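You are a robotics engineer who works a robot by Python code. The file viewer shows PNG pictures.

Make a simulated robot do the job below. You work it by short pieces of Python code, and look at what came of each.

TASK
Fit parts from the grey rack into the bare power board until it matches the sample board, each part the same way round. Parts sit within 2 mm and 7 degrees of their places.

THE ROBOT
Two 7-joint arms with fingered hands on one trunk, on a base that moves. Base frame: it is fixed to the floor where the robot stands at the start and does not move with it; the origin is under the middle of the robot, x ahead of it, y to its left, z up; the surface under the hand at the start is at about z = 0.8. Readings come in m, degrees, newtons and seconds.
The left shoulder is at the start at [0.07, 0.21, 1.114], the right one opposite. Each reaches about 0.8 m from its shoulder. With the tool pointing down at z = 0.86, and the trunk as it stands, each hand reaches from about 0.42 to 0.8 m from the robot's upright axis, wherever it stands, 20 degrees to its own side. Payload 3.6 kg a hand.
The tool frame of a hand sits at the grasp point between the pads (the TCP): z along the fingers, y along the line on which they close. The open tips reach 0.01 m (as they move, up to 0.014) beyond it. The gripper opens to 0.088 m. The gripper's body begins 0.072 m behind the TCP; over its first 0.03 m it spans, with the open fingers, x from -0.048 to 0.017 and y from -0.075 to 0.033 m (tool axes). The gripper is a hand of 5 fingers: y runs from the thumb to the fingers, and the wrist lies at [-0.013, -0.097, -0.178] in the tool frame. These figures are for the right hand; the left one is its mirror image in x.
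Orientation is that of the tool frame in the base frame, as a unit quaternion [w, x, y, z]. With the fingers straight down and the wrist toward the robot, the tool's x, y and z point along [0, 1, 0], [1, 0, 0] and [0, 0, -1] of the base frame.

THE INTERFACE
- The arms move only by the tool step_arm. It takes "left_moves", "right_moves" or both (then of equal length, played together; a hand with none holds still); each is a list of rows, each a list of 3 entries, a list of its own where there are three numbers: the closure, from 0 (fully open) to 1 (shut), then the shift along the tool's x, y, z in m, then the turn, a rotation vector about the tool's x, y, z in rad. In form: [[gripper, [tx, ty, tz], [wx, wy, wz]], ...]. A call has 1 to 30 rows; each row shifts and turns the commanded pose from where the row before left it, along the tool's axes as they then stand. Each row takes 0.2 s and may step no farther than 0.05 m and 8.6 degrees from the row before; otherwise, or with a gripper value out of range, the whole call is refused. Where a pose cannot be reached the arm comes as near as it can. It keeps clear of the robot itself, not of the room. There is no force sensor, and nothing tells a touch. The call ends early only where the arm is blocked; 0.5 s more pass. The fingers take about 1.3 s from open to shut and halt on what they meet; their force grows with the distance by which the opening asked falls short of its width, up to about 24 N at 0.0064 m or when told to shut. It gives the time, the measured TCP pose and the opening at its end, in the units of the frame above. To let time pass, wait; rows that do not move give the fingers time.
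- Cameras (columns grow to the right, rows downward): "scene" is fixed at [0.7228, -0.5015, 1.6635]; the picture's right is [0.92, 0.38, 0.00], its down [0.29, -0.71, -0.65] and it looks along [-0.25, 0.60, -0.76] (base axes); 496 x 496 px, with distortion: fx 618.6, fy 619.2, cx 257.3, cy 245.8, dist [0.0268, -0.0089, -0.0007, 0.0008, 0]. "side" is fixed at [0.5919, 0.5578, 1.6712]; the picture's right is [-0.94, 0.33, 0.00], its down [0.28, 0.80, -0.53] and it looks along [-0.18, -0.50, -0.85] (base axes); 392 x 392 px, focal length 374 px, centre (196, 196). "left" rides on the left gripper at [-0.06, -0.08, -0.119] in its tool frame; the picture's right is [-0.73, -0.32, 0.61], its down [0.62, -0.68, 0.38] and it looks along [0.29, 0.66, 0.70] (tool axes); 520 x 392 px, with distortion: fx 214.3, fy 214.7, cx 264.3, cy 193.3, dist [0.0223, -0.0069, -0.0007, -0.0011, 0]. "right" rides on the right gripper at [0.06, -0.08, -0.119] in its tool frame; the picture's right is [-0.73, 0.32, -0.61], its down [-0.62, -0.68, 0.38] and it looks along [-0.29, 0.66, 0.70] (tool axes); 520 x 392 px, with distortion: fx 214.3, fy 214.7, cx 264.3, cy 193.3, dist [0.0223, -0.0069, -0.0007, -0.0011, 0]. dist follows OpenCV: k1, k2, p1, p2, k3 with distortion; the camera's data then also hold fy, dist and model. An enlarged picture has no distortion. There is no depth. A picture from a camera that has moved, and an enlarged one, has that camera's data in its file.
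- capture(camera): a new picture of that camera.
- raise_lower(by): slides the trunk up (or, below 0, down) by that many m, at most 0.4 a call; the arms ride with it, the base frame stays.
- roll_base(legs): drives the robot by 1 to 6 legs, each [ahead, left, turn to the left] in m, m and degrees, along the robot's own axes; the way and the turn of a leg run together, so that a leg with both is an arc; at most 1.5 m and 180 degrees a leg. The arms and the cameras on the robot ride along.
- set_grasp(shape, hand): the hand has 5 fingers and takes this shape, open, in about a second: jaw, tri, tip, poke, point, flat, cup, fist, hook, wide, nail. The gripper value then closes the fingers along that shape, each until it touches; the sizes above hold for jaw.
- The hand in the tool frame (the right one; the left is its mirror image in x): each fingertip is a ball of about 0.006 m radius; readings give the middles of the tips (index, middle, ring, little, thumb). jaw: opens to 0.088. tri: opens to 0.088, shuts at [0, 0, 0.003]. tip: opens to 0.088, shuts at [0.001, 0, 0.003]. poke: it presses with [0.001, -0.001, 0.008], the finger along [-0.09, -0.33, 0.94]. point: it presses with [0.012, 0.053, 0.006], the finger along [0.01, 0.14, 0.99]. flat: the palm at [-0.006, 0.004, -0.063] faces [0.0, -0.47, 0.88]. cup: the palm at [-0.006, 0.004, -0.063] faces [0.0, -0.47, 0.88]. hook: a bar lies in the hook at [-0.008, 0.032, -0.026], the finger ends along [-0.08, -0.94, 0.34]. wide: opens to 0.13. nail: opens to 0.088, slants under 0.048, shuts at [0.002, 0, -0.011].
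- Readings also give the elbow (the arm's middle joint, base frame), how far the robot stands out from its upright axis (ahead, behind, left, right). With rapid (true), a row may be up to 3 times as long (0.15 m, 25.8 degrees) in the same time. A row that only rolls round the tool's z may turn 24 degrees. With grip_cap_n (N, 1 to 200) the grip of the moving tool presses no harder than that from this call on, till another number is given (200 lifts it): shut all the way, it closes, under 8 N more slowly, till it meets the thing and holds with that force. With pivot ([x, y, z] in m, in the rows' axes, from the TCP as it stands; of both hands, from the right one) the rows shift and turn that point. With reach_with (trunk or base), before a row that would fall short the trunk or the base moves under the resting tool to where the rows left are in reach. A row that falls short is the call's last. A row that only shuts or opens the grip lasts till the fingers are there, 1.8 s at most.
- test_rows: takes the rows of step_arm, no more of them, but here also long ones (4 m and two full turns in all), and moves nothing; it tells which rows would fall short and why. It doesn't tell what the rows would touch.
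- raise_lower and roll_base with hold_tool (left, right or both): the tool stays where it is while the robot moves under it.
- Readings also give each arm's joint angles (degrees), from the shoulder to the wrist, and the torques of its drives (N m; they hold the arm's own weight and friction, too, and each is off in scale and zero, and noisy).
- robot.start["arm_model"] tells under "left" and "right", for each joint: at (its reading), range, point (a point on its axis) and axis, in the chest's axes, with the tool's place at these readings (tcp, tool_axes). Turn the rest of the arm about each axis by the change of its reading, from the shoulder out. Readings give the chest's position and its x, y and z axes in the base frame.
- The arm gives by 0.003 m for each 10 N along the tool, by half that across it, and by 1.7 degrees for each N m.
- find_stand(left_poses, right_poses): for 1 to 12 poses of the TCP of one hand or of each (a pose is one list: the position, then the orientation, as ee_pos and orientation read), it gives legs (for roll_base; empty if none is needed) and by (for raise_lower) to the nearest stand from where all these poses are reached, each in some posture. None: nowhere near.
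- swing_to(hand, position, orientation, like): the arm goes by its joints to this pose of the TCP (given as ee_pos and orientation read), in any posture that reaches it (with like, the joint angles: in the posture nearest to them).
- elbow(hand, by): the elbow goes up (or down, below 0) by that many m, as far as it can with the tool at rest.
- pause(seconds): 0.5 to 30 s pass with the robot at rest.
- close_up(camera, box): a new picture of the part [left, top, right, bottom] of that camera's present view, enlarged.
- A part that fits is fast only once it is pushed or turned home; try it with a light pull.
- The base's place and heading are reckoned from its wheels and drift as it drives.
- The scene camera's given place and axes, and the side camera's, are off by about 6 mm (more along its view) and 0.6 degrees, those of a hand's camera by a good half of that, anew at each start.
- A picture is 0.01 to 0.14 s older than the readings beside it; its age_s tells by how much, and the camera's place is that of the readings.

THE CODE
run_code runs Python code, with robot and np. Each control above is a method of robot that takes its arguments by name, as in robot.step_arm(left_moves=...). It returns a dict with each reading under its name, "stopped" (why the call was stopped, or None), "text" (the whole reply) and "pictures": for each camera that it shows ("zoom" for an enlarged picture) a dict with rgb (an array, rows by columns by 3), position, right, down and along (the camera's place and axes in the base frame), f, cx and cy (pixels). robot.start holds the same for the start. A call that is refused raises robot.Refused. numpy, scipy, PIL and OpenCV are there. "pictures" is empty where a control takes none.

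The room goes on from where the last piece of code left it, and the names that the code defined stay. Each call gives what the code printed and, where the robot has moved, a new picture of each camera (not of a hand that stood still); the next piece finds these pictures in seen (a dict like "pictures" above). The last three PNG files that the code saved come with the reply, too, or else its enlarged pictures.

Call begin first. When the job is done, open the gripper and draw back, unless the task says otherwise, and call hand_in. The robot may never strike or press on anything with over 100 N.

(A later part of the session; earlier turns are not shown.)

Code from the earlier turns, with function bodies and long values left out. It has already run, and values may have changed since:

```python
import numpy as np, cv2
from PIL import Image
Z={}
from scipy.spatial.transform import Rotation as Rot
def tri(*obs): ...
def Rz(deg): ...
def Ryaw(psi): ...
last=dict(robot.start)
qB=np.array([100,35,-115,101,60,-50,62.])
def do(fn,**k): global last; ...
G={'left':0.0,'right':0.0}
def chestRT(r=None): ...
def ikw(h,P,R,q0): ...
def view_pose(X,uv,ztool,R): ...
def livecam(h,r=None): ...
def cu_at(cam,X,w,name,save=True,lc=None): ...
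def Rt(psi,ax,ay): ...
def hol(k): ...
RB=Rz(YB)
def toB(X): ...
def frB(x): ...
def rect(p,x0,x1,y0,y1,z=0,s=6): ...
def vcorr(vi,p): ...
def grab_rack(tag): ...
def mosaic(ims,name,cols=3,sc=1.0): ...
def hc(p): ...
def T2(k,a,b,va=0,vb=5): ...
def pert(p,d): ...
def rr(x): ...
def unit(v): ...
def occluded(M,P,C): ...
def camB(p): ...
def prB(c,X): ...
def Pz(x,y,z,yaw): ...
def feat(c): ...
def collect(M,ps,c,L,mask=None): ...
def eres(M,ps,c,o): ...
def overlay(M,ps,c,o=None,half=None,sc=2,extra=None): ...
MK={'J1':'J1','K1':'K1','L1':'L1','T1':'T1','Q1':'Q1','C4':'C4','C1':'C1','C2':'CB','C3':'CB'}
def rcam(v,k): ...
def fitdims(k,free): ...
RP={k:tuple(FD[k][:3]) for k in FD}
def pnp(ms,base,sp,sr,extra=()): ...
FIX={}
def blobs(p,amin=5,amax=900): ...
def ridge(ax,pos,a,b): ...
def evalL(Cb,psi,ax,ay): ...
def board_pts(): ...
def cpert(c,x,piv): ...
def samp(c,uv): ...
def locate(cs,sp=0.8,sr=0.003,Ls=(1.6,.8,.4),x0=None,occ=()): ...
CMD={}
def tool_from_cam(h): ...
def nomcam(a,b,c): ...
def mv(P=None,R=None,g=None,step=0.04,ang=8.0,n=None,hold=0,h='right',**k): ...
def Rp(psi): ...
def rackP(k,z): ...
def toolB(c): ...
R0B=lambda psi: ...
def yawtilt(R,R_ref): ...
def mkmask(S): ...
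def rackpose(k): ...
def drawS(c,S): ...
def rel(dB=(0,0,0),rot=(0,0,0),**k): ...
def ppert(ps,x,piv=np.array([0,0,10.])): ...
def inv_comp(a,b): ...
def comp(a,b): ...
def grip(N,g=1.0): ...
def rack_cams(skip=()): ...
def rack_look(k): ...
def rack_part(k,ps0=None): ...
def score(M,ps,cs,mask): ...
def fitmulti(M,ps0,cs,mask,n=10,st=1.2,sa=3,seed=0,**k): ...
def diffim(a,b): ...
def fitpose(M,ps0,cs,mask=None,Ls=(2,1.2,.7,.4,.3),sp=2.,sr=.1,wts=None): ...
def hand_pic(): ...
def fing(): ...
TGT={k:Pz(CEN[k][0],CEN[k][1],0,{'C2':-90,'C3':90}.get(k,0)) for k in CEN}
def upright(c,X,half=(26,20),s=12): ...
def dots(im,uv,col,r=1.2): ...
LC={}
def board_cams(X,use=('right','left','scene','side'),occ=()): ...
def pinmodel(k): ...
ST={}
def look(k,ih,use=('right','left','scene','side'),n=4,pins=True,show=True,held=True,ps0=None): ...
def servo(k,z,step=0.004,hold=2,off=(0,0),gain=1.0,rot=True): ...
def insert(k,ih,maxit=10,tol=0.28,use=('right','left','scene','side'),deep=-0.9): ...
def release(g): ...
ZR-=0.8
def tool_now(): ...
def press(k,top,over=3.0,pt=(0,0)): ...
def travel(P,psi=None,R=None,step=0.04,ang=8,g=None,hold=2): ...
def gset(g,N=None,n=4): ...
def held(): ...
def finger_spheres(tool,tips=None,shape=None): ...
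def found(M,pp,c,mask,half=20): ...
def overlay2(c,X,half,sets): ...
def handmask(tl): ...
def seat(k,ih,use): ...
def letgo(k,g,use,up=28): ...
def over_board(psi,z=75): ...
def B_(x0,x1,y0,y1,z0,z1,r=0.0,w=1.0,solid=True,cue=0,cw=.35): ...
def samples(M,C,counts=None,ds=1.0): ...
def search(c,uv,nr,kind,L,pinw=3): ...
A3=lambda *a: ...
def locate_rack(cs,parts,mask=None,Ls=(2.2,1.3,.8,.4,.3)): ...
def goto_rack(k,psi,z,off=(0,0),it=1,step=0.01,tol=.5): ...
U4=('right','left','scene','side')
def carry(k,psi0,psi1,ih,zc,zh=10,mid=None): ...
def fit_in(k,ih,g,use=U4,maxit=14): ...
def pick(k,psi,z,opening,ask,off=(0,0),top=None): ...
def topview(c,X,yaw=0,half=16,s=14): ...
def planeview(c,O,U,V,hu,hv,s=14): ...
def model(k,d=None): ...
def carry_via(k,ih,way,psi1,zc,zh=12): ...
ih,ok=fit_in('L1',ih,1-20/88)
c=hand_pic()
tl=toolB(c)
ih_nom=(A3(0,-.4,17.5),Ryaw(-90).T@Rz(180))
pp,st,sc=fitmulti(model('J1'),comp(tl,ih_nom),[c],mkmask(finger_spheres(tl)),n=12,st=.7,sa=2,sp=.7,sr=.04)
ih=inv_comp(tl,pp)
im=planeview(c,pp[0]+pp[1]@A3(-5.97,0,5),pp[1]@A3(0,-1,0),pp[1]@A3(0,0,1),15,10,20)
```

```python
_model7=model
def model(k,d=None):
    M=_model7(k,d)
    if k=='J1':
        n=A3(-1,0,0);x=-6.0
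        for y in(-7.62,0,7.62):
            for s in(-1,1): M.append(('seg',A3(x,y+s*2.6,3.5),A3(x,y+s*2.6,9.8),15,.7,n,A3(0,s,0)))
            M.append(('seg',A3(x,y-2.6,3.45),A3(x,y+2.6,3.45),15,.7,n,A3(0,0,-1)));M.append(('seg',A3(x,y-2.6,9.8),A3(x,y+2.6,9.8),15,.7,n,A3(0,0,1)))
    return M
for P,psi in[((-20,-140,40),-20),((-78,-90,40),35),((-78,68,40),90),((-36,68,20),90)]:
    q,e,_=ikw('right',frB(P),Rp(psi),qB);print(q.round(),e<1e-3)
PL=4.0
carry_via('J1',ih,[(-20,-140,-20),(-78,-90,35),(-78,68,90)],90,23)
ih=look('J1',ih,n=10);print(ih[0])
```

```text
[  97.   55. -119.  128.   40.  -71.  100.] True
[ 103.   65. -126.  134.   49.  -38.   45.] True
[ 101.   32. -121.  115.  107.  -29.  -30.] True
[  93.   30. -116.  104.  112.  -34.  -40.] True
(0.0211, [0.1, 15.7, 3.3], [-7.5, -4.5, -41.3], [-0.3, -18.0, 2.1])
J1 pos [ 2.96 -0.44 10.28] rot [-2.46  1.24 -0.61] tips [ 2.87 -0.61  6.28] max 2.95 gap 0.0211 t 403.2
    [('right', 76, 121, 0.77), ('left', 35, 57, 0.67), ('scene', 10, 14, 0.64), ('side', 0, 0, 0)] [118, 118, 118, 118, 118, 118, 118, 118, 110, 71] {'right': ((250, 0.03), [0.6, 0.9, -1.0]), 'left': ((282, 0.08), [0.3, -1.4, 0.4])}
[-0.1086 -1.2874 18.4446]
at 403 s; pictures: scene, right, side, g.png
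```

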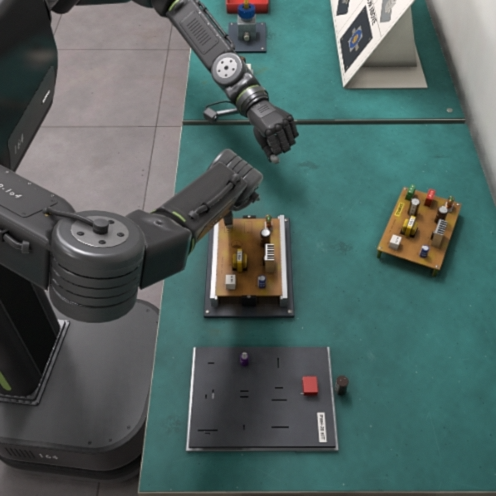

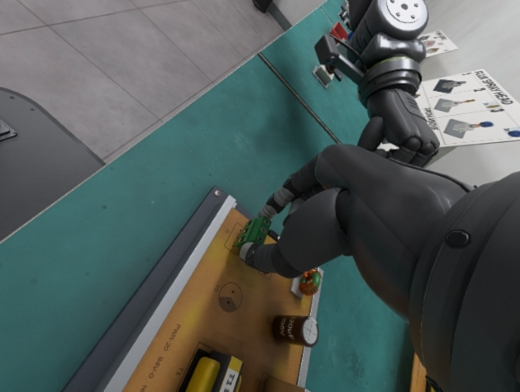

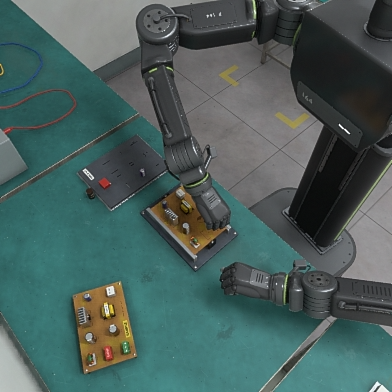

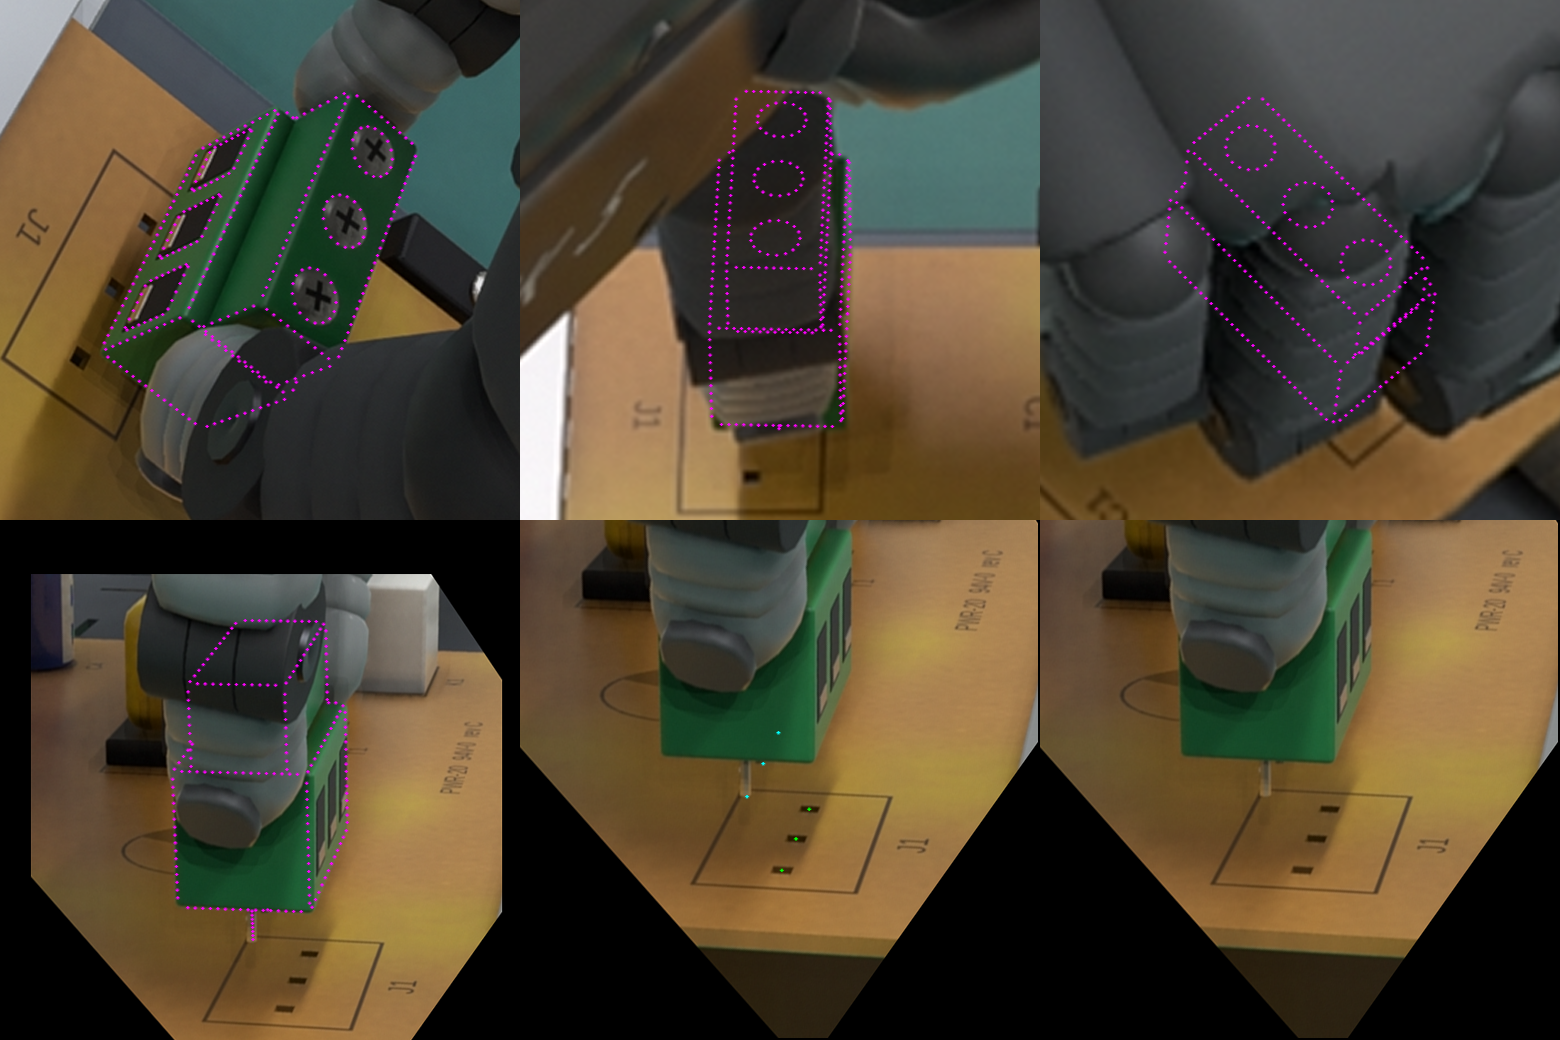

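```python
PL=3.9;U2=('right','left')
ih=look('J1',ih,U2,n=4,show=False)
ih,ok=fit_in('J1',ih,1-32/88,use=U2);print(ok)
```

```text
J1 pos [ 2.79 -0.63 10.38] rot [-2.83  1.67 -0.08] tips [ 2.68 -0.82  6.48] max 2.69 gap 0.0211 t 403.2
J1 pos [0.51 0.87 5.13] rot [-0.15 -0.46 -0.83] tips [0.55 0.86 1.23] max 0.86 gap 0.0211 t 404.1
lat J1 pos [-0.32 -0.18  4.43] rot [ 0.17 -0.25 -0.64] tips [-0.31 -0.17  0.53] max 0.39 gap 0.0211 t 404.7
lat J1 pos [-0.48 -0.44  4.4 ] rot [ 0.05 -0.39 -0.84] tips [-0.45 -0.44  0.5 ] max 0.56 gap 0.0211 t 405.2
lat J1 pos [-0.4  -0.08  4.7 ] rot [ 0.15 -0.21 -0.68] tips [-0.38 -0.07  0.8 ] max 0.47 gap 0.0211 t 405.7
lat J1 pos [0.62 0.3  4.23] rot [ 0.24 -0.33 -0.54] tips [0.64 0.32 0.33] max 0.71 gap 0.0211 t 406.2
lat J1 pos [ 0.18 -0.11  4.45] rot [ 0.03 -0.56 -0.82] tips [ 0.22 -0.11  0.55] max 0.33 gap 0.0211 t 406.8
lat J1 pos [-0.29 -0.41  4.59] rot [-0.2   0.32 -0.31] tips [-0.32 -0.42  0.69] max 0.42 gap 0.0211 t 407.2
lat J1 pos [-0.03 -0.31  4.54] rot [ 0.09 -0.5  -0.73] tips [ 0.01 -0.3   0.64] max 0.3 gap 0.0211 t 407.7
lat J1 pos [0.21 0.23 4.39] rot [ 0.05 -0.82 -0.94] tips [0.27 0.23 0.49] max 0.39 gap 0.0211 t 408.6
OFF [ 0.8798 -1.5252 -4.8609 -0.5576  0.1676  0.0072] time: 409.1
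left_ee_pos: [0.4438, 0.3155, 0.8737]
left_orientation: [0.256, 0.851, 0.404, 0.216]
left_finger_gap: 0.0
left_shape: fist
left_fingertips: [[-0.0039, -0.0041, -0.0488], [0.0079, -0.0062, -0.0477], [0.0214, -0.0079, -0.0528], [0.0309, -0.0072, -0.0559], [-0.0169, 0.0147, -0.017]]
left_jo
lat J1 pos [0.2  0.53 4.35] rot [ 0.12 -0.25 -0.69] tips [0.21 0.54 0.45] max 0.54 gap 0.0211 t 409.1
lat J1 pos [-0.41  0.09  4.66] rot [ 0.03 -0.49 -0.89] tips [-0.38  0.09  0.76] max 0.5 gap 0.0211 t 409.7
lat J1 pos [-0.64 -0.06  4.75] rot [ 0.12 -0.39 -0.79] tips [-0.62 -0.05  0.85] max 0.72 gap 0.0211 t 410.1
lat J1 pos [0.31 0.19 4.24] rot [ 0.11 -0.72 -0.89] tips [0.36 0.2  0.34] max 0.48 gap 0.0211 t 410.6
lat J1 pos [0.57 0.09 4.22] rot [ 0.3  -0.36 -0.58] tips [0.59 0.11 0.32] max 0.67 gap 0.0211 t 411.1
lat J1 pos [ 0.04 -0.69  4.13] rot [ 0.07 -0.53 -0.63] tips [ 0.07 -0.68  0.23] max 0.68 gap 0.0211 t 411.7
J1 pos [-0.09 -0.63  4.1 ] rot [ 0.16 -0.11 -0.58] tips [-0.08 -0.62  0.2 ] max 0.62 gap 0.0211 t 411.7
    [('right', 66, 113, 0.84), ('left', 35, 49, 0.67)] [94, 68, 45] {'right': ((208, 0.08), [0.6, 0.3, 1.0]), 'left': ((236, 0.04), [0.3, -1.4, 0.3])}
False
at 412 s; pictures: scene, right, side, g.png
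```

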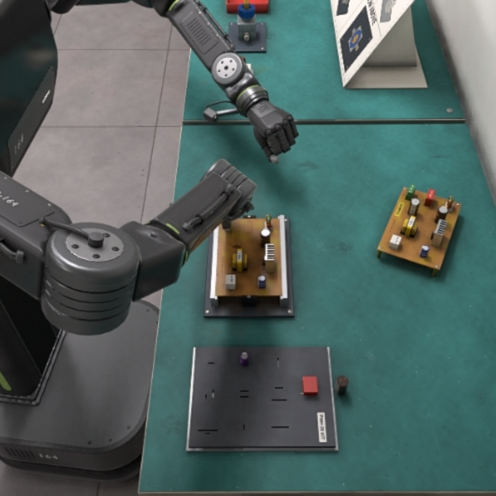

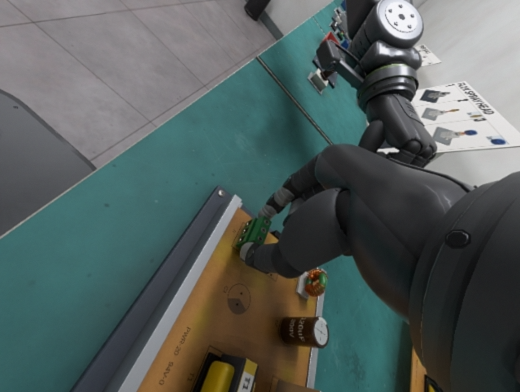

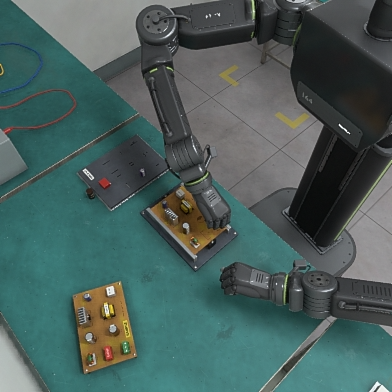

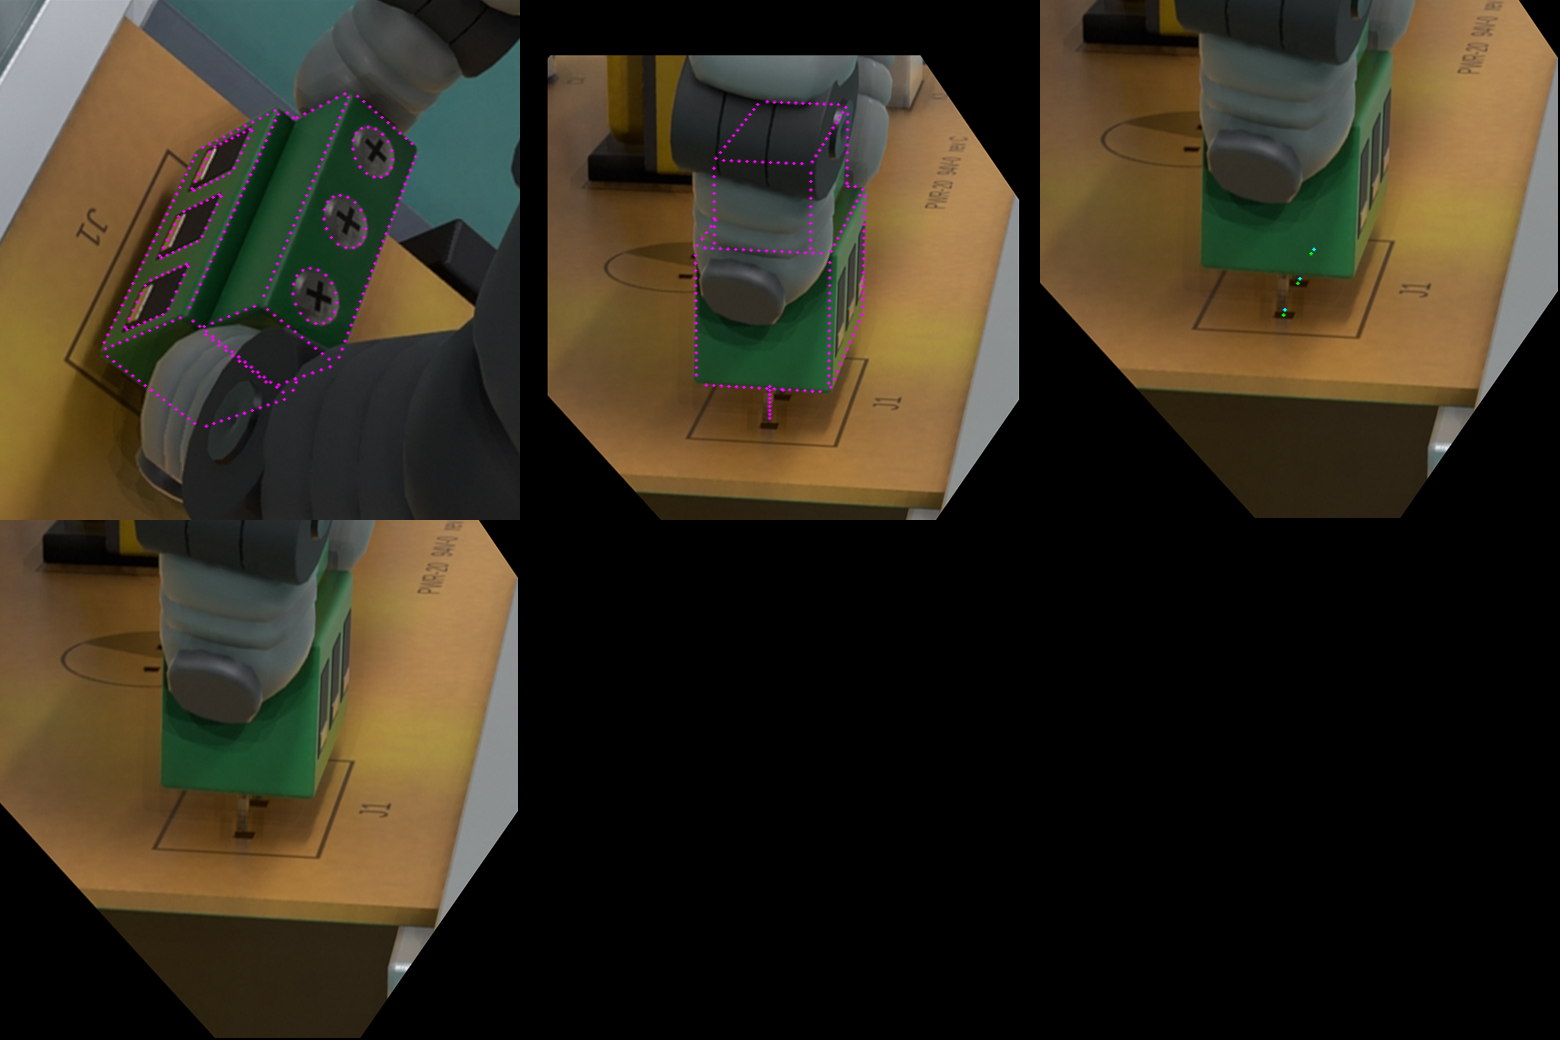

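```python
def insert(k,ih,maxit=10,tol=0.4,use=U4,deep=-0.9,gain=.6):
    for it in range(maxit):
        d=ST['tips']-ST['hl'];m=d.mean(0);err=np.abs(d[:,:2]).max();rot=yawtilt(ST['pp'][1],TGT[k][1]);zl=d[:,2].min()
        if d[:,2].max()<deep: print('entered');return ih,True
        big=np.abs(rot[:2]).max()>2.5 or np.abs(d[:,:2]-m[:2]).max()>0.2
        if zl<0.12 and zl>-0.35 and (err>tol+.15): act='lift';rel((0,0,1.2),n=1,hold=1)
        elif zl>=0.12 and big: act='rot';servo(k,PL+min(max(zl,1.2),2.5),hold=1)
        elif zl>=0.12 and (err>tol or zl>1.2): act='lat';rel((-m[0]*gain,-m[1]*gain,min(0,0.7-zl)),n=1,hold=1)
        else: act='down';rel((-m[0]*.5,-m[1]*.5,-max(zl,0)-0.9),n=1,hold=1)
        print(act,end=' ');ih=look(k,ih,use,n=2,show=False)
        if last['right_finger_gap']<0.002: print('LOST');return ih,False
    return ih,False
ih,ok=insert('J1',ih,12,use=U2)
if ok:
    ih=seat('J1',ih,U2)
    if ST['pp'][0][2]<1.0: letgo('J1',1-32/88,U2)
else: ih=look('J1',ih,U2,n=3)
```

```text
lat J1 pos [-0.16 -0.4   4.25] rot [ 0.2  -0.29 -0.66] tips [-0.14 -0.39  0.35] max 0.39 gap 0.0211 t 412.1
down J1 pos [ 0.01 -0.04  3.8 ] rot [ 0.13 -0.14 -0.58] tips [ 0.02 -0.03 -0.1 ] max 0.1 gap 0.0211 t 412.6
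down J1 pos [0.22 0.35 2.22] rot [ 0.05 -0.51 -0.88] tips [ 0.26  0.35 -1.68] max 0.37 gap 0.0211 t 413.2
entered
J1 pos [-0.61 -0.04  0.5 ] rot [ 0.26 -0.7  -0.23] tips [-0.57 -0.02 -3.4 ] max 0.6 gap 0.0211 t 413.9
J1 pos [-0.09  0.01 -0.23] rot [-0.03  0.87 -0.27] tips [-0.15  0.01 -4.13] max 0.19 gap 0.0211 t 414.6
(0.0343, [-0.2, 21.8, 3.9], [-8.1, -3.9, -40.3], [-0.4, -23.3, 1.5])
J1 pos [-0.16 -0.01 -0.23] rot [-0.54  1.83  0.76] tips [-0.28 -0.04 -4.13] max 0.38 gap 0.0343 t 416.2
J1 pos [-0.06 -0.03 -0.31] rot [-0.52  1.63  0.93] tips [-0.17 -0.07 -4.21] max 0.3 gap 0.0343 t 418.5
    [('right', 127, 151, 0.27), ('left', 36, 72, 1.0), ('scene', 45, 74, 0.84), ('side', 47, 73, 0.59)] [251, 251, 165] {'right': ((188, 0.05), [0.7, 0.8, 0.9]), 'left': ((197, 0.06), [0.2, -1.5, 0.3])}
at 418 s; pictures: scene, right, side, g.png
```

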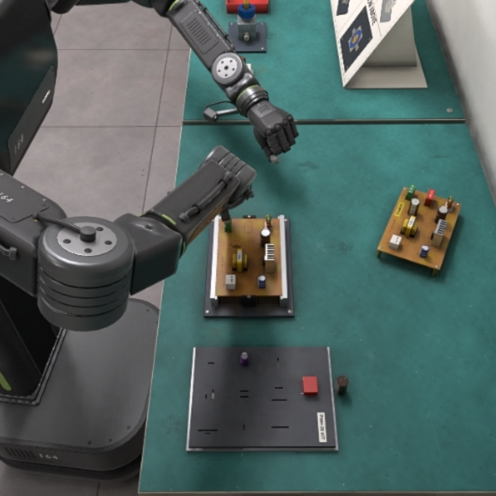

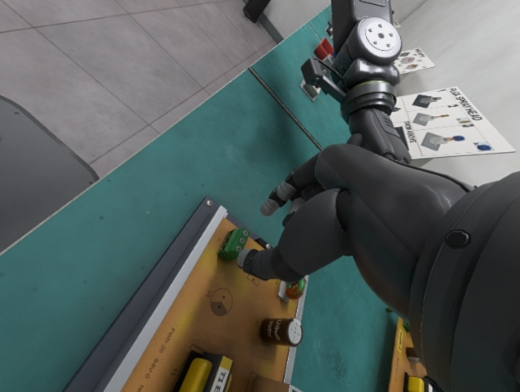

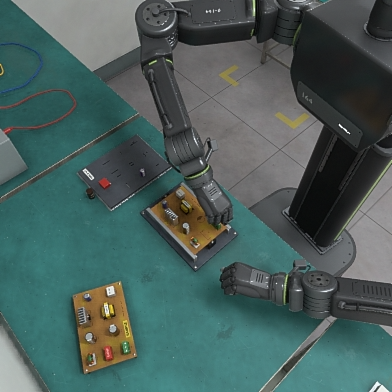

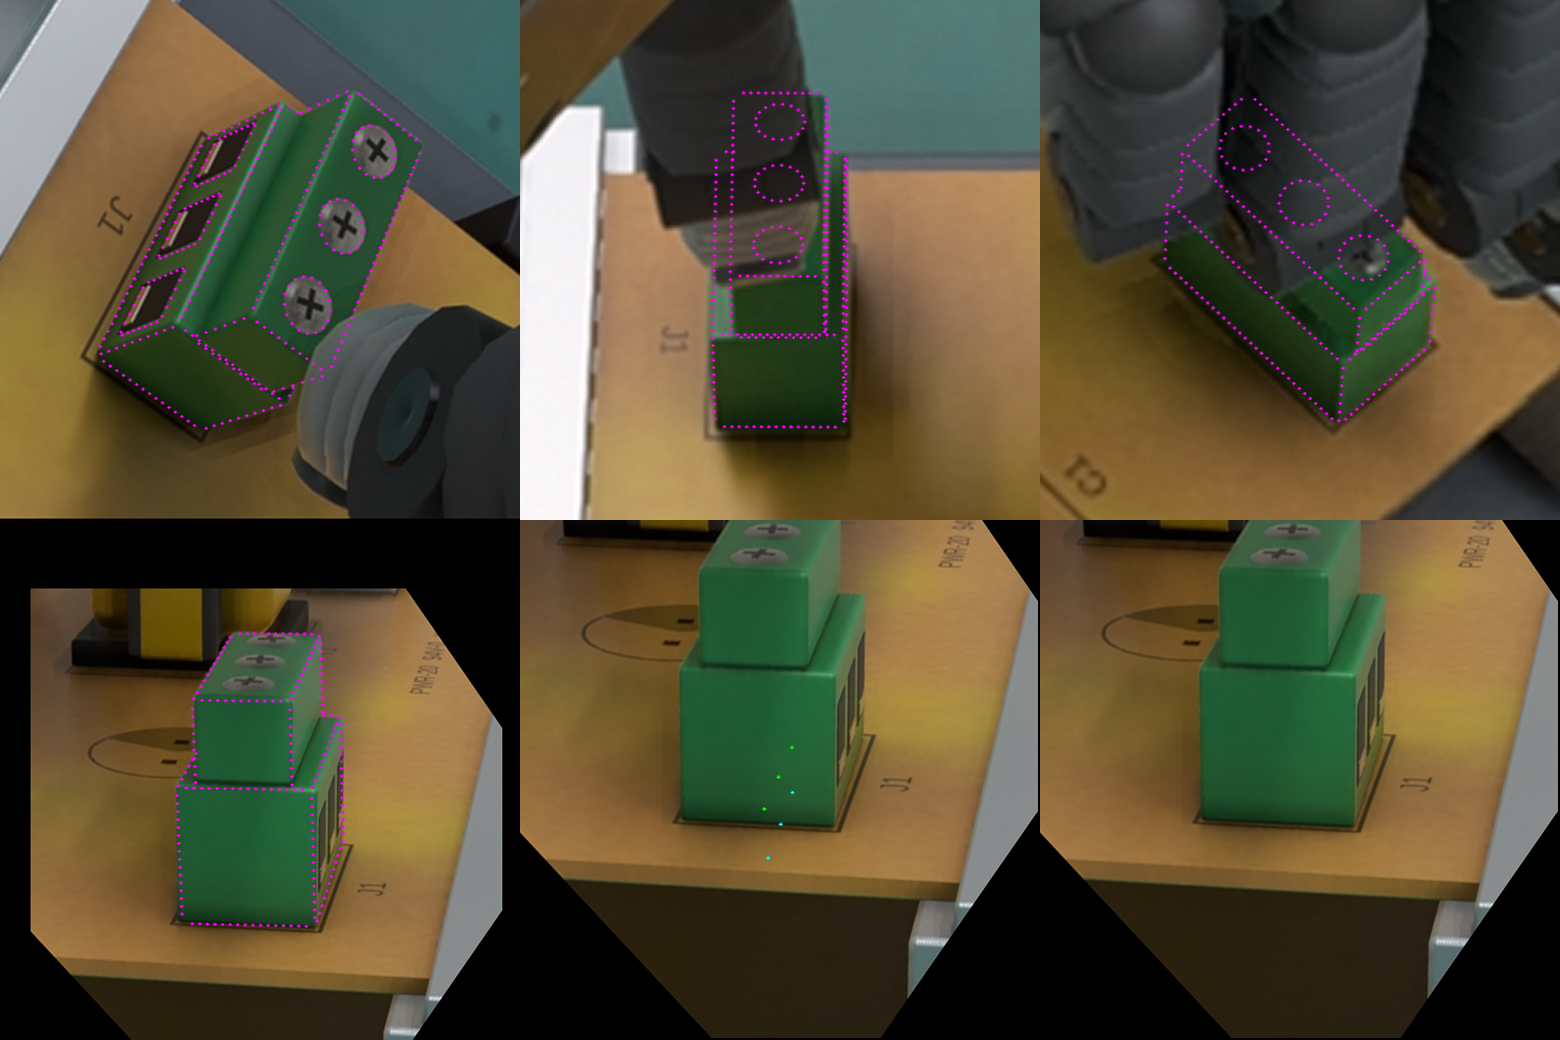

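```python
over_board(45,100)
travel(frB([20,-120,100]),20)
FV=[]
X=frB([108,-243,-18])
for psi,uv in[(-45,(170,220)),(10,(170,230)),(70,(170,230))]:
    P=view_pose(X,uv,0.905,Rp(psi))
    try: travel(P,psi)
    except RuntimeError: continue
    lcc=hc(livecam('right'));FV.append([camB(hc(cu_at('right',frB(Y),100,'t',False,lcc))) for Y in([95,-243,-15],[128,-240,-15])])
    if psi==-45: FF=[[camB(pert(cu_at(cam,frB(Y),w,'t',False,LC[cam]),FIX[cam])) for Y in([95,-243,-15],[128,-240,-15])] for cam,w in(('side',65),)]
travel(frB([0,-130,110]),20)
FF.append([camB(pert(cu_at('scene',frB(Y),83,'t',False,LC['scene']),FIX['scene'])) for Y in([95,-243,-15],[128,-240,-15])])
mosaic([upright(v[0],A3(95,-243,-15),(24,24),9)['rgb'] for v in FV+FF]+[upright(v[1],A3(128,-240,-15),(24,24),9)['rgb'] for v in FV+FF],'g',len(FV+FF),.8)
```

```text
OFF [ 1.1882 -1.2494  0.2    -0.6822  0.1432 -2.4071] time: 433.7
left_ee_pos: [0.4456, 0.3149, 0.8741]
left_orientation: [0.256, 0.851, 0.404, 0.216]
left_finger_gap: 0.0
left_shape: fist
left_fingertips: [[-0.0039, -0.0041, -0.0488], [0.0079, -0.0062, -0.0477], [0.0214, -0.0079, -0.0528], [0.0309, -0.0072, -0.0559], [-0.0169, 0.0147, -0.017]]
left_jo
OFF [ 5.2651  7.1844  0.7729 -0.5692 -0.068  -2.3307] time: 436.0
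left_ee_pos: [0.4458, 0.3147, 0.8741]
left_orientation: [0.256, 0.851, 0.404, 0.216]
left_finger_gap: 0.0
left_shape: fist
left_fingertips: [[-0.0039, -0.0041, -0.0488], [0.0079, -0.0062, -0.0477], [0.0214, -0.0079, -0.0528], [0.0309, -0.0072, -0.0559], [-0.0169, 0.0147, -0.017]]
left_jo
at 436 s; pictures: scene, right, side, g.png
```

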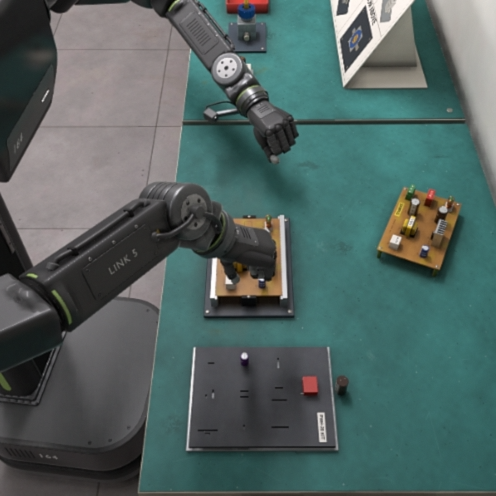

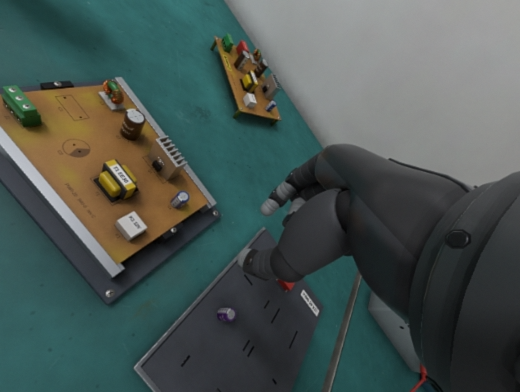

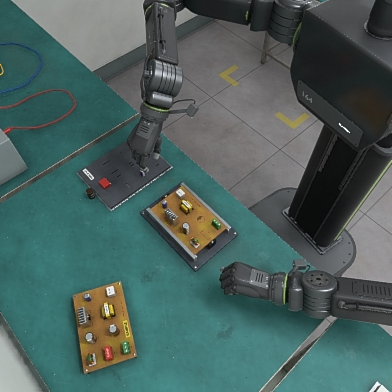

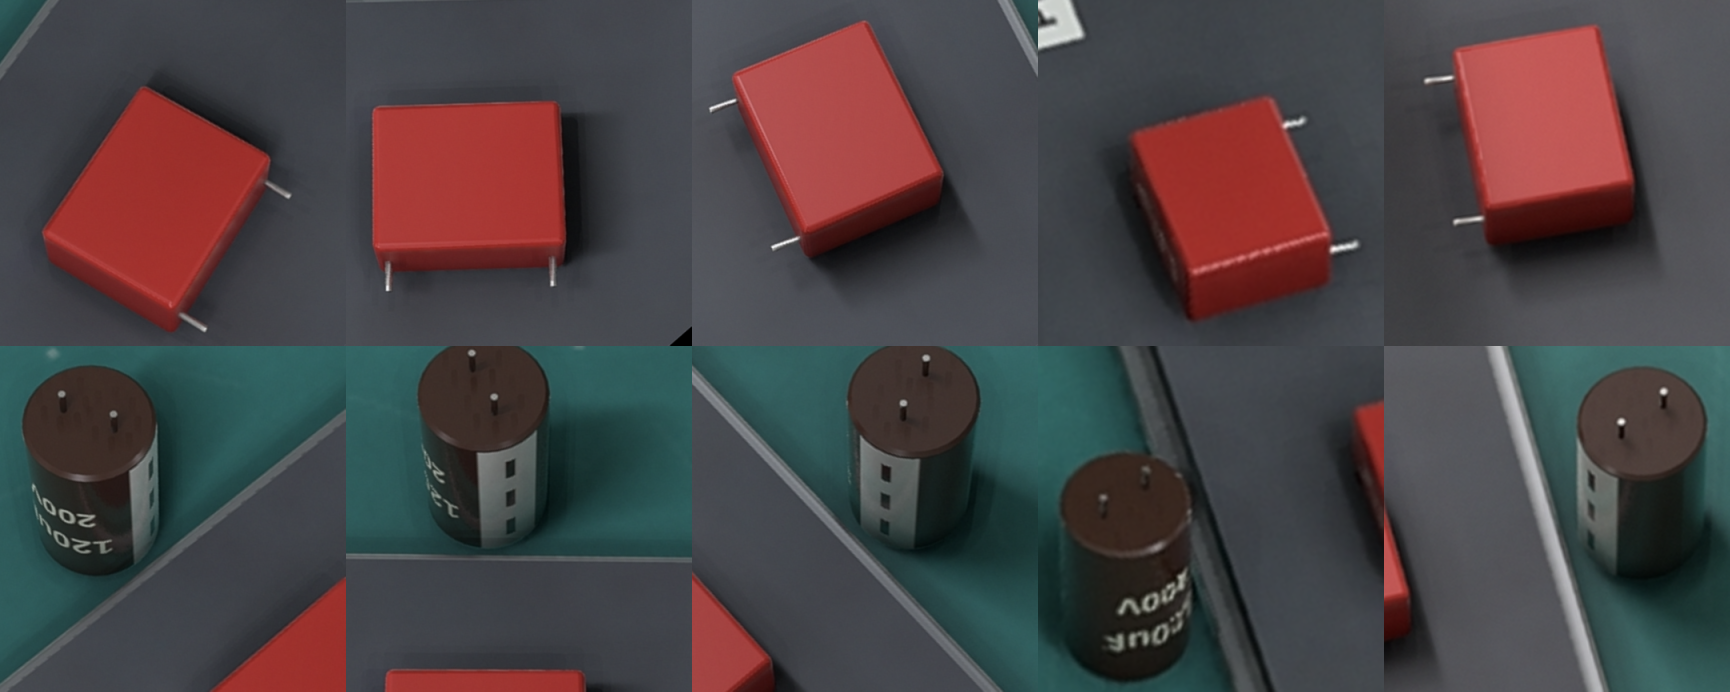

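```python
CMD['right']=tool_from_cam('right')
Rlie=np.stack([A3(0,0,-1),A3(0,1,0),A3(1,0,0)],1)
M=model('C1')+pinmodel('C1');best=None
pC1,st,sc=fitmulti(M,(A3(84,-241,ZR+6),Rlie),[v[0] for v in FV[:2]+FF],None,n=12,st=2,sa=3,sp=5);print(pC1[0],yawtilt(pC1[1],Rlie),st,sc)
ims=[overlay(M,pC1,v[0],half=24) for v in FV[:2]+FF]
top=tri((pert(Z['x1'],FIX['side']),(104,186)),(hc(Z['x3']),(394,150)))[0];print(toB(top))
Rud=Rz(25)@np.diag([1,-1,-1.]);PL=4.2;M=model('CB')
pC3,st,sc=fitmulti(M,(toB(top),Rud),[v[1] for v in FV[:2]+FF],None,n=12,st=1,sa=4,sp=5,sr=.2);print(pC3[0],yawtilt(pC3[1],np.diag([1,-1,-1.])),st,sc)
ims+=[overlay(M+pinmodel('C3'),pC3,v[1],half=24) for v in FV[:2]+FF];mosaic(ims,'g',4,.8)
c=FF[0][0];us=np.arange(-14,14,.05);vs=np.arange(7,-7,-.05);A,B=np.meshgrid(us,vs);P=pC1[0]+pC1[1]@A3(0,0,21)+A.ravel()[:,None]*pC1[1][:,1]-B.ravel()[:,None]*pC1[1][:,0];uv=(prB(c,P)-.5).astype(np.float32)
im=cv2.remap(c['rgb'],uv[:,0].reshape(A.shape),uv[:,1].reshape(A.shape),cv2.INTER_CUBIC);Image.fromarray(np.clip(im[...,1]*3.5,0,255).astype(np.uint8)).save('lab.png')
```

```text
[  83.414  -238.013   -17.3048] [-0.8993  0.5099  0.1969] [('right', 85, 115, 0.11), ('right', 7, 33, 1.44), ('side', 92, 114, 0.3), ('scene', 33, 54, 0.7)] [260, 178, 170, 141, 141, 141, 103, 103, 100, 100, 98, 63]
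[ 141.3107 -236.7645   -2.6328]
[ 141.0437 -236.7309   -1.0516] [-0.1354 -0.306  23.9735] [('right', 132, 138, 0.3), ('right', 47, 66, 0.52), ('side', 88, 114, 0.56), ('scene', 81, 119, 0.34)] [304, 304, 304, 304, 304, 278, 274, 246, 244, 239, 192, 172]
at 436 s; pictures: g.png, lab.png
```

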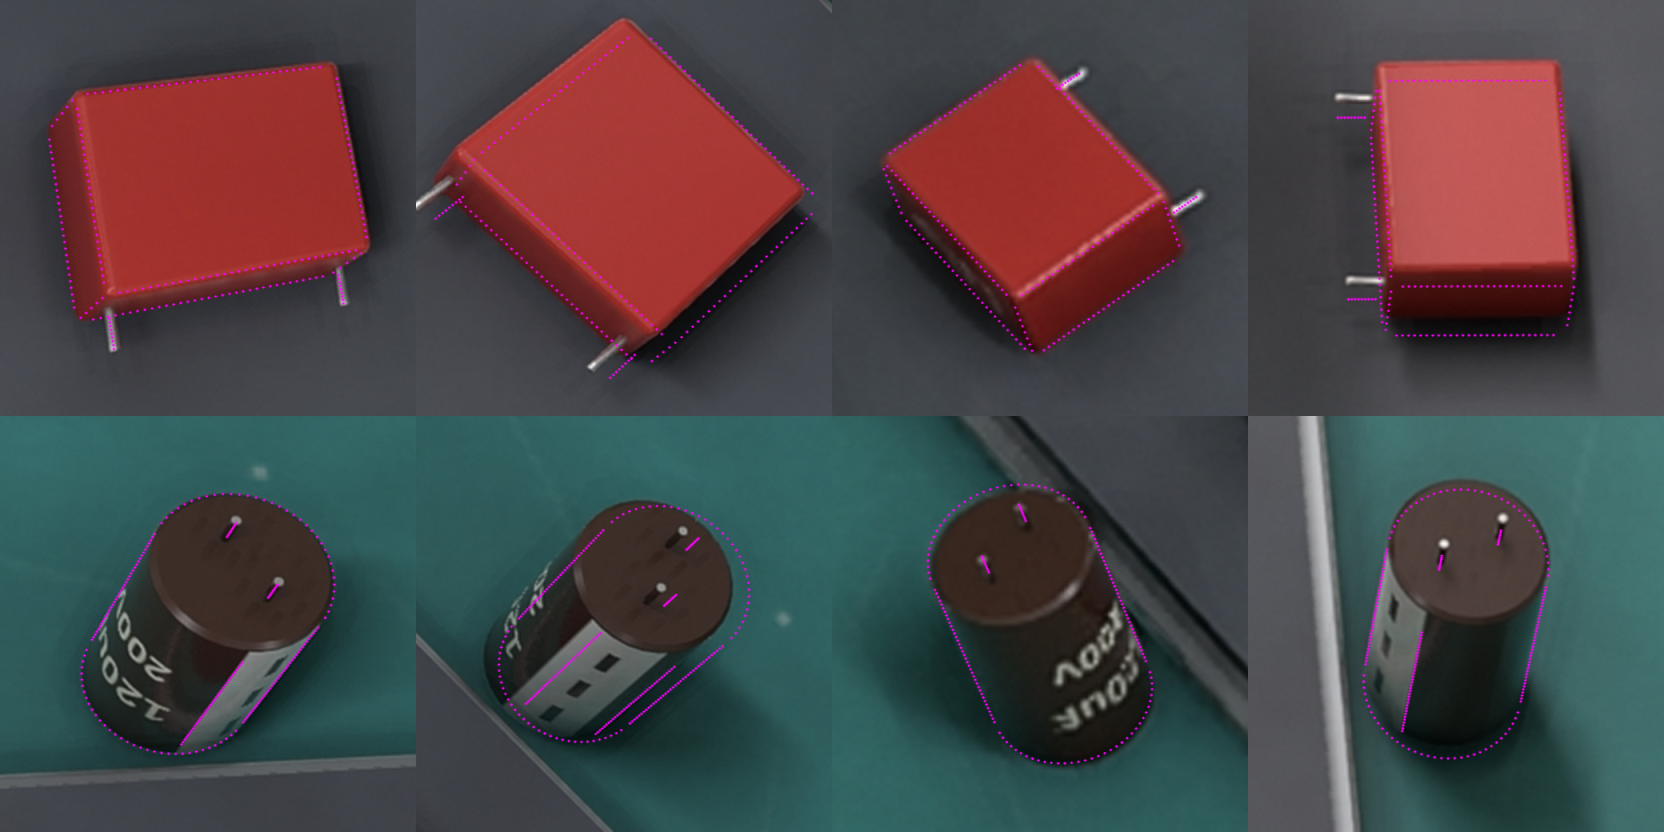

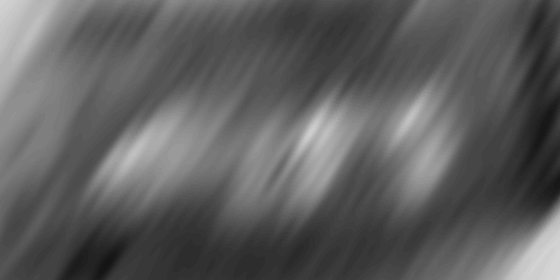

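```python
def Rpt(psi,th): return Rp(psi)@Rot.from_euler('y',th,degrees=True).as_matrix()
def reach_map(h,Pb,psis,ths,q0):
    for th in ths:
        row=[]
        for psi in psis:
            P=frB(Pb);q,e,_=ikw(h,P,Rp(0),q0)
            for f in np.linspace(0,1,7)[1:]:
                q,e,pts=ikw(h,P,Rpt(psi*f,0),q)
            for f in np.linspace(0,1,5)[1:]:
                q,e,pts=ikw(h,P,Rpt(psi,th*f),q)
            c,Rc=chestRT();el=toB(c+Rc@pts[3])
            row.append('%4d'%el[2] if e<1e-3 else '   .')
        print('th%4d'%th,' '.join(row))
psis=[-90,-60,-30,0,30,60,90,120];print('      ',' '.join('%4d'%p for p in psis))
for nm,Pb in[('lying',(95,-238,-12)),('rack mid',(30,-262,-12)),('slot',(47,-298,-5)),('board C1',(0,68,17))]:
    print(nm);reach_map('right',Pb,psis,[-60,-45,-30,0,30,45,60],qB)
```

```text
-90  -60  -30    0   30   60   90  120
lying
th -60    .    .    .    .  263  186  216    .
th -45    .    .  318  306  284  247  269  249
th -30    .  316  302  313  305  296  296  266
th   0  324  291  302  314  300  267    .    .
th  30  303  273  278  265  242    .    .    .
th  45    .  254  251  227    .    .    .    .
th  60  133  191  206  195    .    .    .    .
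rack mid
th -60    .    .    .    .  265  214    .    .
th -45    .    .    .  304  287  261  263    .
th -30    .    .  330  312  307  316  276  300
th   0  347  295  305  318  325  293  278    .
th  30    .  280  289  285  271    .    .    .
th  45    .  267  263  252  234    .    .    .
th  60  132  194  206  204    .    .    .    .
slot
th -60    .    .    .    .  268  310    .    .
th -45    .    .  341  310  288  330  273    .
th -30    .  341  314  317  308  296  287  282
th   0  338  304  311  323  308  284  280    .
th  30  320  288  296  279  259    .    .    .
th  45  237  274  279  249    .    .    .    .
th  60  158  204  256  203    .    .    .    .
board C1
th -60    .    .    .    .    .  144  337  236
th -45    .    .    .    .  392  302  371  308
th -30    .    .    .  385  340  321  400  351
th   0  393  389  364  307  329  394  388  365
th  30    .    .  332  264  347  272  325    .
th  45    .    .  281  232  353  314    .    .
th  60    .   28  200  189  321  277    .    .
at 436 s; pictures: none, as the robot has not moved
```

```python
RPOSE={}
def rackpose(k): return RPOSE[k] if k in RPOSE else Pz(RP[k][0],RP[k][1],ZR,RP[k][2])
def planefit(M,ps0,c,mask=None,z=None):
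    # pose from one view, slid along the view ray onto the height z, kept level
    pp,st,sc=fitmulti(M,ps0,[c],mask,n=8,st=1.5,sa=2,sp=3,sr=.15)
    ce=pp[0]+pp[1]@A3(0,0,10);d=ce-c['C'];z=(ps0[0]+ps0[1]@A3(0,0,10))[2];ce2=c['C']+d*(z-c['C'][2])/d[2]
    yaw=yawtilt(pp[1],ps0[1])[2];R=Rz(yaw)@ps0[1];return (ce2-R@A3(0,0,10),R),np.linalg.norm(ce2-c['C'])-np.linalg.norm(d),st
PL=4.0;ps=[]
for v in FV+FF:
    p,dd,st=planefit(model('C1')+pinmodel('C1'),(A3(83.4,-237.5,ZR+6),Rlie),v[0]);ps.append(p);print(p[0],yawtilt(p[1],Rlie)[2].round(2),round(dd,2),st)
RPOSE['C1']=(np.mean([p[0] for p in ps],0),Rz(np.mean([yawtilt(p[1],Rlie)[2] for p in ps[:3]]))@Rlie);ps=[]
for v in FV+FF:
    p,dd,st=planefit(model('CB'),(A3(141,-236.7,-33.4+31),Rz(24)@np.diag([1,-1,-1.])),v[1]);ps.append(p);print(p[0],yawtilt(p[1],np.diag([1,-1,-1.]))[2].round(2),round(dd,2),st)
RPOSE['C3']=(np.mean([p[0] for p in ps],0),ps[0][1]);INRACK={'C1','C3'}
def RB_t(psi,th): return Ryaw(psi)@Rot.from_euler('y',th,degrees=True).as_matrix()
def goto_pose(k,tgt,Rg,it=1,step=0.008,tol=.5):
    cs,t,R,x,q=rack_look(k)
    for i in range(it):
        rot=-yawtilt(R,Rg);rot=rot*(np.abs(rot)>.8)
        rel((tgt-t)*(1 if i==0 else .75),rot,step=step,hold=2)
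        cs,t,R,x,q=rack_look(k);print('err',(t-tgt).round(2),yawtilt(R,Rg).round(2),q,x[:3].round(1))
        if np.abs(t-tgt).max()<tol: break
    return cs,t,R
TIP=A3(0,-.5,3)
def tcp_for(X,Rg): return X-Rg@TIP
pl=RPOSE['C1'];ya=yawtilt(pl[1],Rlie)[2];Rg=RB_t(90+ya,-15);X=pl[0]+pl[1]@A3(0,0,11)+[0,0,1.3];tg=tcp_for(X,Rg)
travel(frB(tg+[0,0,70]),R=RB@Rg,g=1-38/88);mv(frB(tg+[0,0,30]),hold=2)
goto_pose('C1',tg+[0,0,16],Rg);cs,t,R=goto_pose('C1',tg+[0,0,1],Rg,it=3,step=.005)
mosaic([overlay(model('C1'),pl,cs[0],half=26),cu_at('left',frB(X),87,'t',False,hc(livecam('left')))['rgb'],cu_at('side',frB(X),65,'t',False,LC['side'])['rgb']],'g',3);print(fing(),last['right_joint angles'])
```

```text
[  83.1984 -237.3287  -15.5   ] -0.23 -1.61 [('right', 109, 117, 0.18)]
[  82.531  -236.0945  -15.5   ] 0.36 -2.88 [('right', 109, 119, 0.25)]
[  82.721  -236.7007  -15.5   ] 0.18 -0.21 [('right', 106, 117, 0.3)]
[  83.7533 -236.8611  -15.5   ] 1.37 0.49 [('side', 101, 115, 0.14)]
[  83.4513 -236.6421  -15.5   ] 0.25 4.52 [('scene', 106, 117, 0.28)]
[ 141.6975 -237.2147   -2.4   ] 23.39 1.34 [('right', 131, 142, 0.17)]
[ 140.8704 -235.1113   -2.4   ] 23.9 0.35 [('right', 155, 168, 0.15)]
[ 141.0423 -235.1772   -2.4   ] 24.39 -0.16 [('right', 130, 158, 0.32)]
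[ 141.0885 -236.8658   -2.4   ] 32.69 2.32 [('side', 105, 113, 0.19)]
[ 141.5295 -234.6521   -2.4   ] 25.22 -4.48 [('scene', 135, 139, 0.18)]
err [0.   0.59 1.88] [ 0.7   1.05 -0.27] (87, 91) [ 0.  -1.1  0.1]
err [-0.89 -0.24  0.34] [ 0.06 -0.69 -0.47] (62, 71) [-0.3 -0.3  2.3]
err [-0.82  0.35  0.43] [ 0.05 -0.77 -0.43] (59, 71) [-0.5 -0.1  0.3]
err [ 0.14  0.03 -0.21] [ 0.08 -0.65 -0.52] (62, 69) [-0.5  0.   1.2]
(0.0384, [-0.2, 25.4, 2.7], [-8.1, -3.9, -40.3], [0.0, -25.1, 1.5]) [67.7, 46.9, -81.3, 59.0, 121.5, -63.2, -105.5]
at 446 s; pictures: scene, right, side, g.png
```

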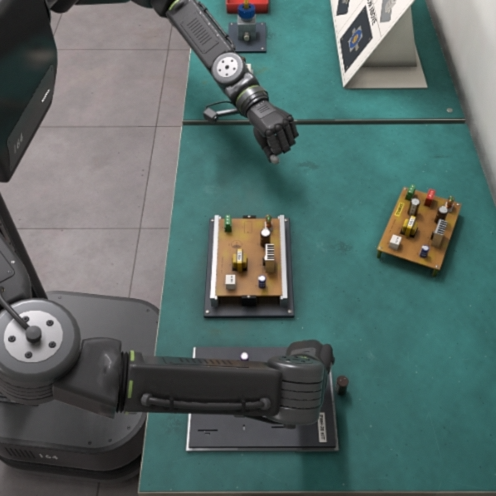

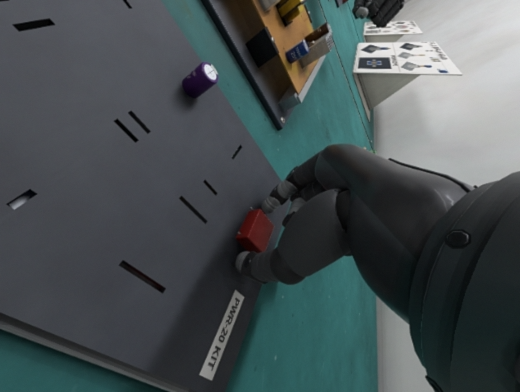

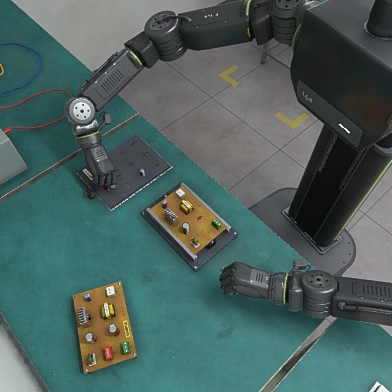

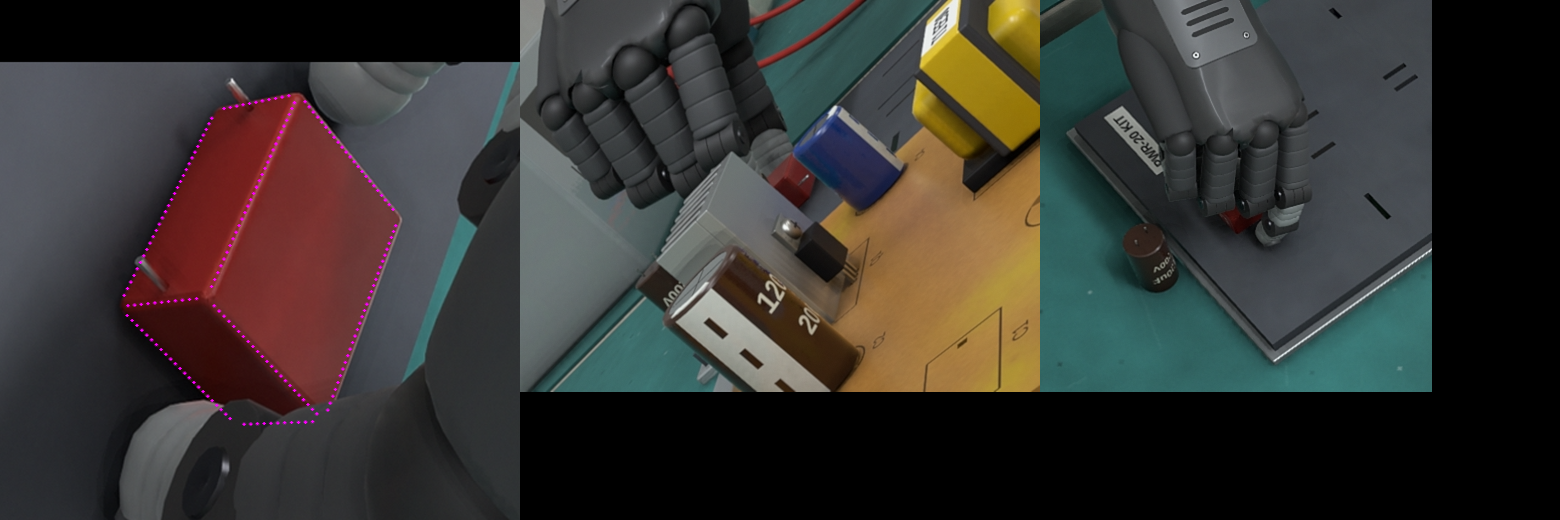

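```python
rel((0,0,-0.9),n=1,hold=1)
gset(1-24.7/88,200,n=5);c1=hand_pic()
rel((0,0,5),step=0.0017,hold=2);c2=hand_pic();print(fing())
ihn=(Rg.T@(pl[0]-tg),Rg.T@pl[1])
def inhand(k,ih,c=None,sp=.6,pins=True):
    c=c or hand_pic();tl=toolB(c);M=model(MK[k])+(pinmodel(k) if pins else [])
    pp,st,sc=fitmulti(M,comp(tl,ih),[c],mkmask(finger_spheres(tl)),n=8,st=.8,sa=3,sp=sp,sr=.1);i2=inv_comp(tl,pp)
    print('inhand',i2[0].round(2),yawtilt(i2[1],ih[1]).round(1),'part',pp[0].round(1),st,sc[:3]);return i2,pp,overlay(M,pp,c,half=26)
i1,p1,im1=inhand('C1',ihn,c1);i2,p2,im2=inhand('C1',i1,c2)
mosaic([im1,im2,diffim(c1['rgb'],c2['rgb'])],'g',3)
```

```text
g 0.719 ask 24.7 (0.0254, [0.1, 18.1, 3.7], [-7.0, -2.7, -47.5], [-0.6, -18.1, 2.4]) 448.3
(0.0225, [0.4, 19.4, 3.9], [-8.5, -2.5, -42.1], [-0.4, -17.9, 3.3])
inhand [11.38  1.73  2.15] [-1.3  3.2  0.7] part [  83.  -233.9  -16.7] [('right', 64, 72, 0.24)] [75, 75, 75]
inhand [11.07  1.95  3.77] [-0.5  0.4 -2.1] part [  84.6 -234.7  -16.2] [('right', 59, 67, 0.15)] [70, 69, 69]
at 450 s; pictures: scene, right, side, g.png
```

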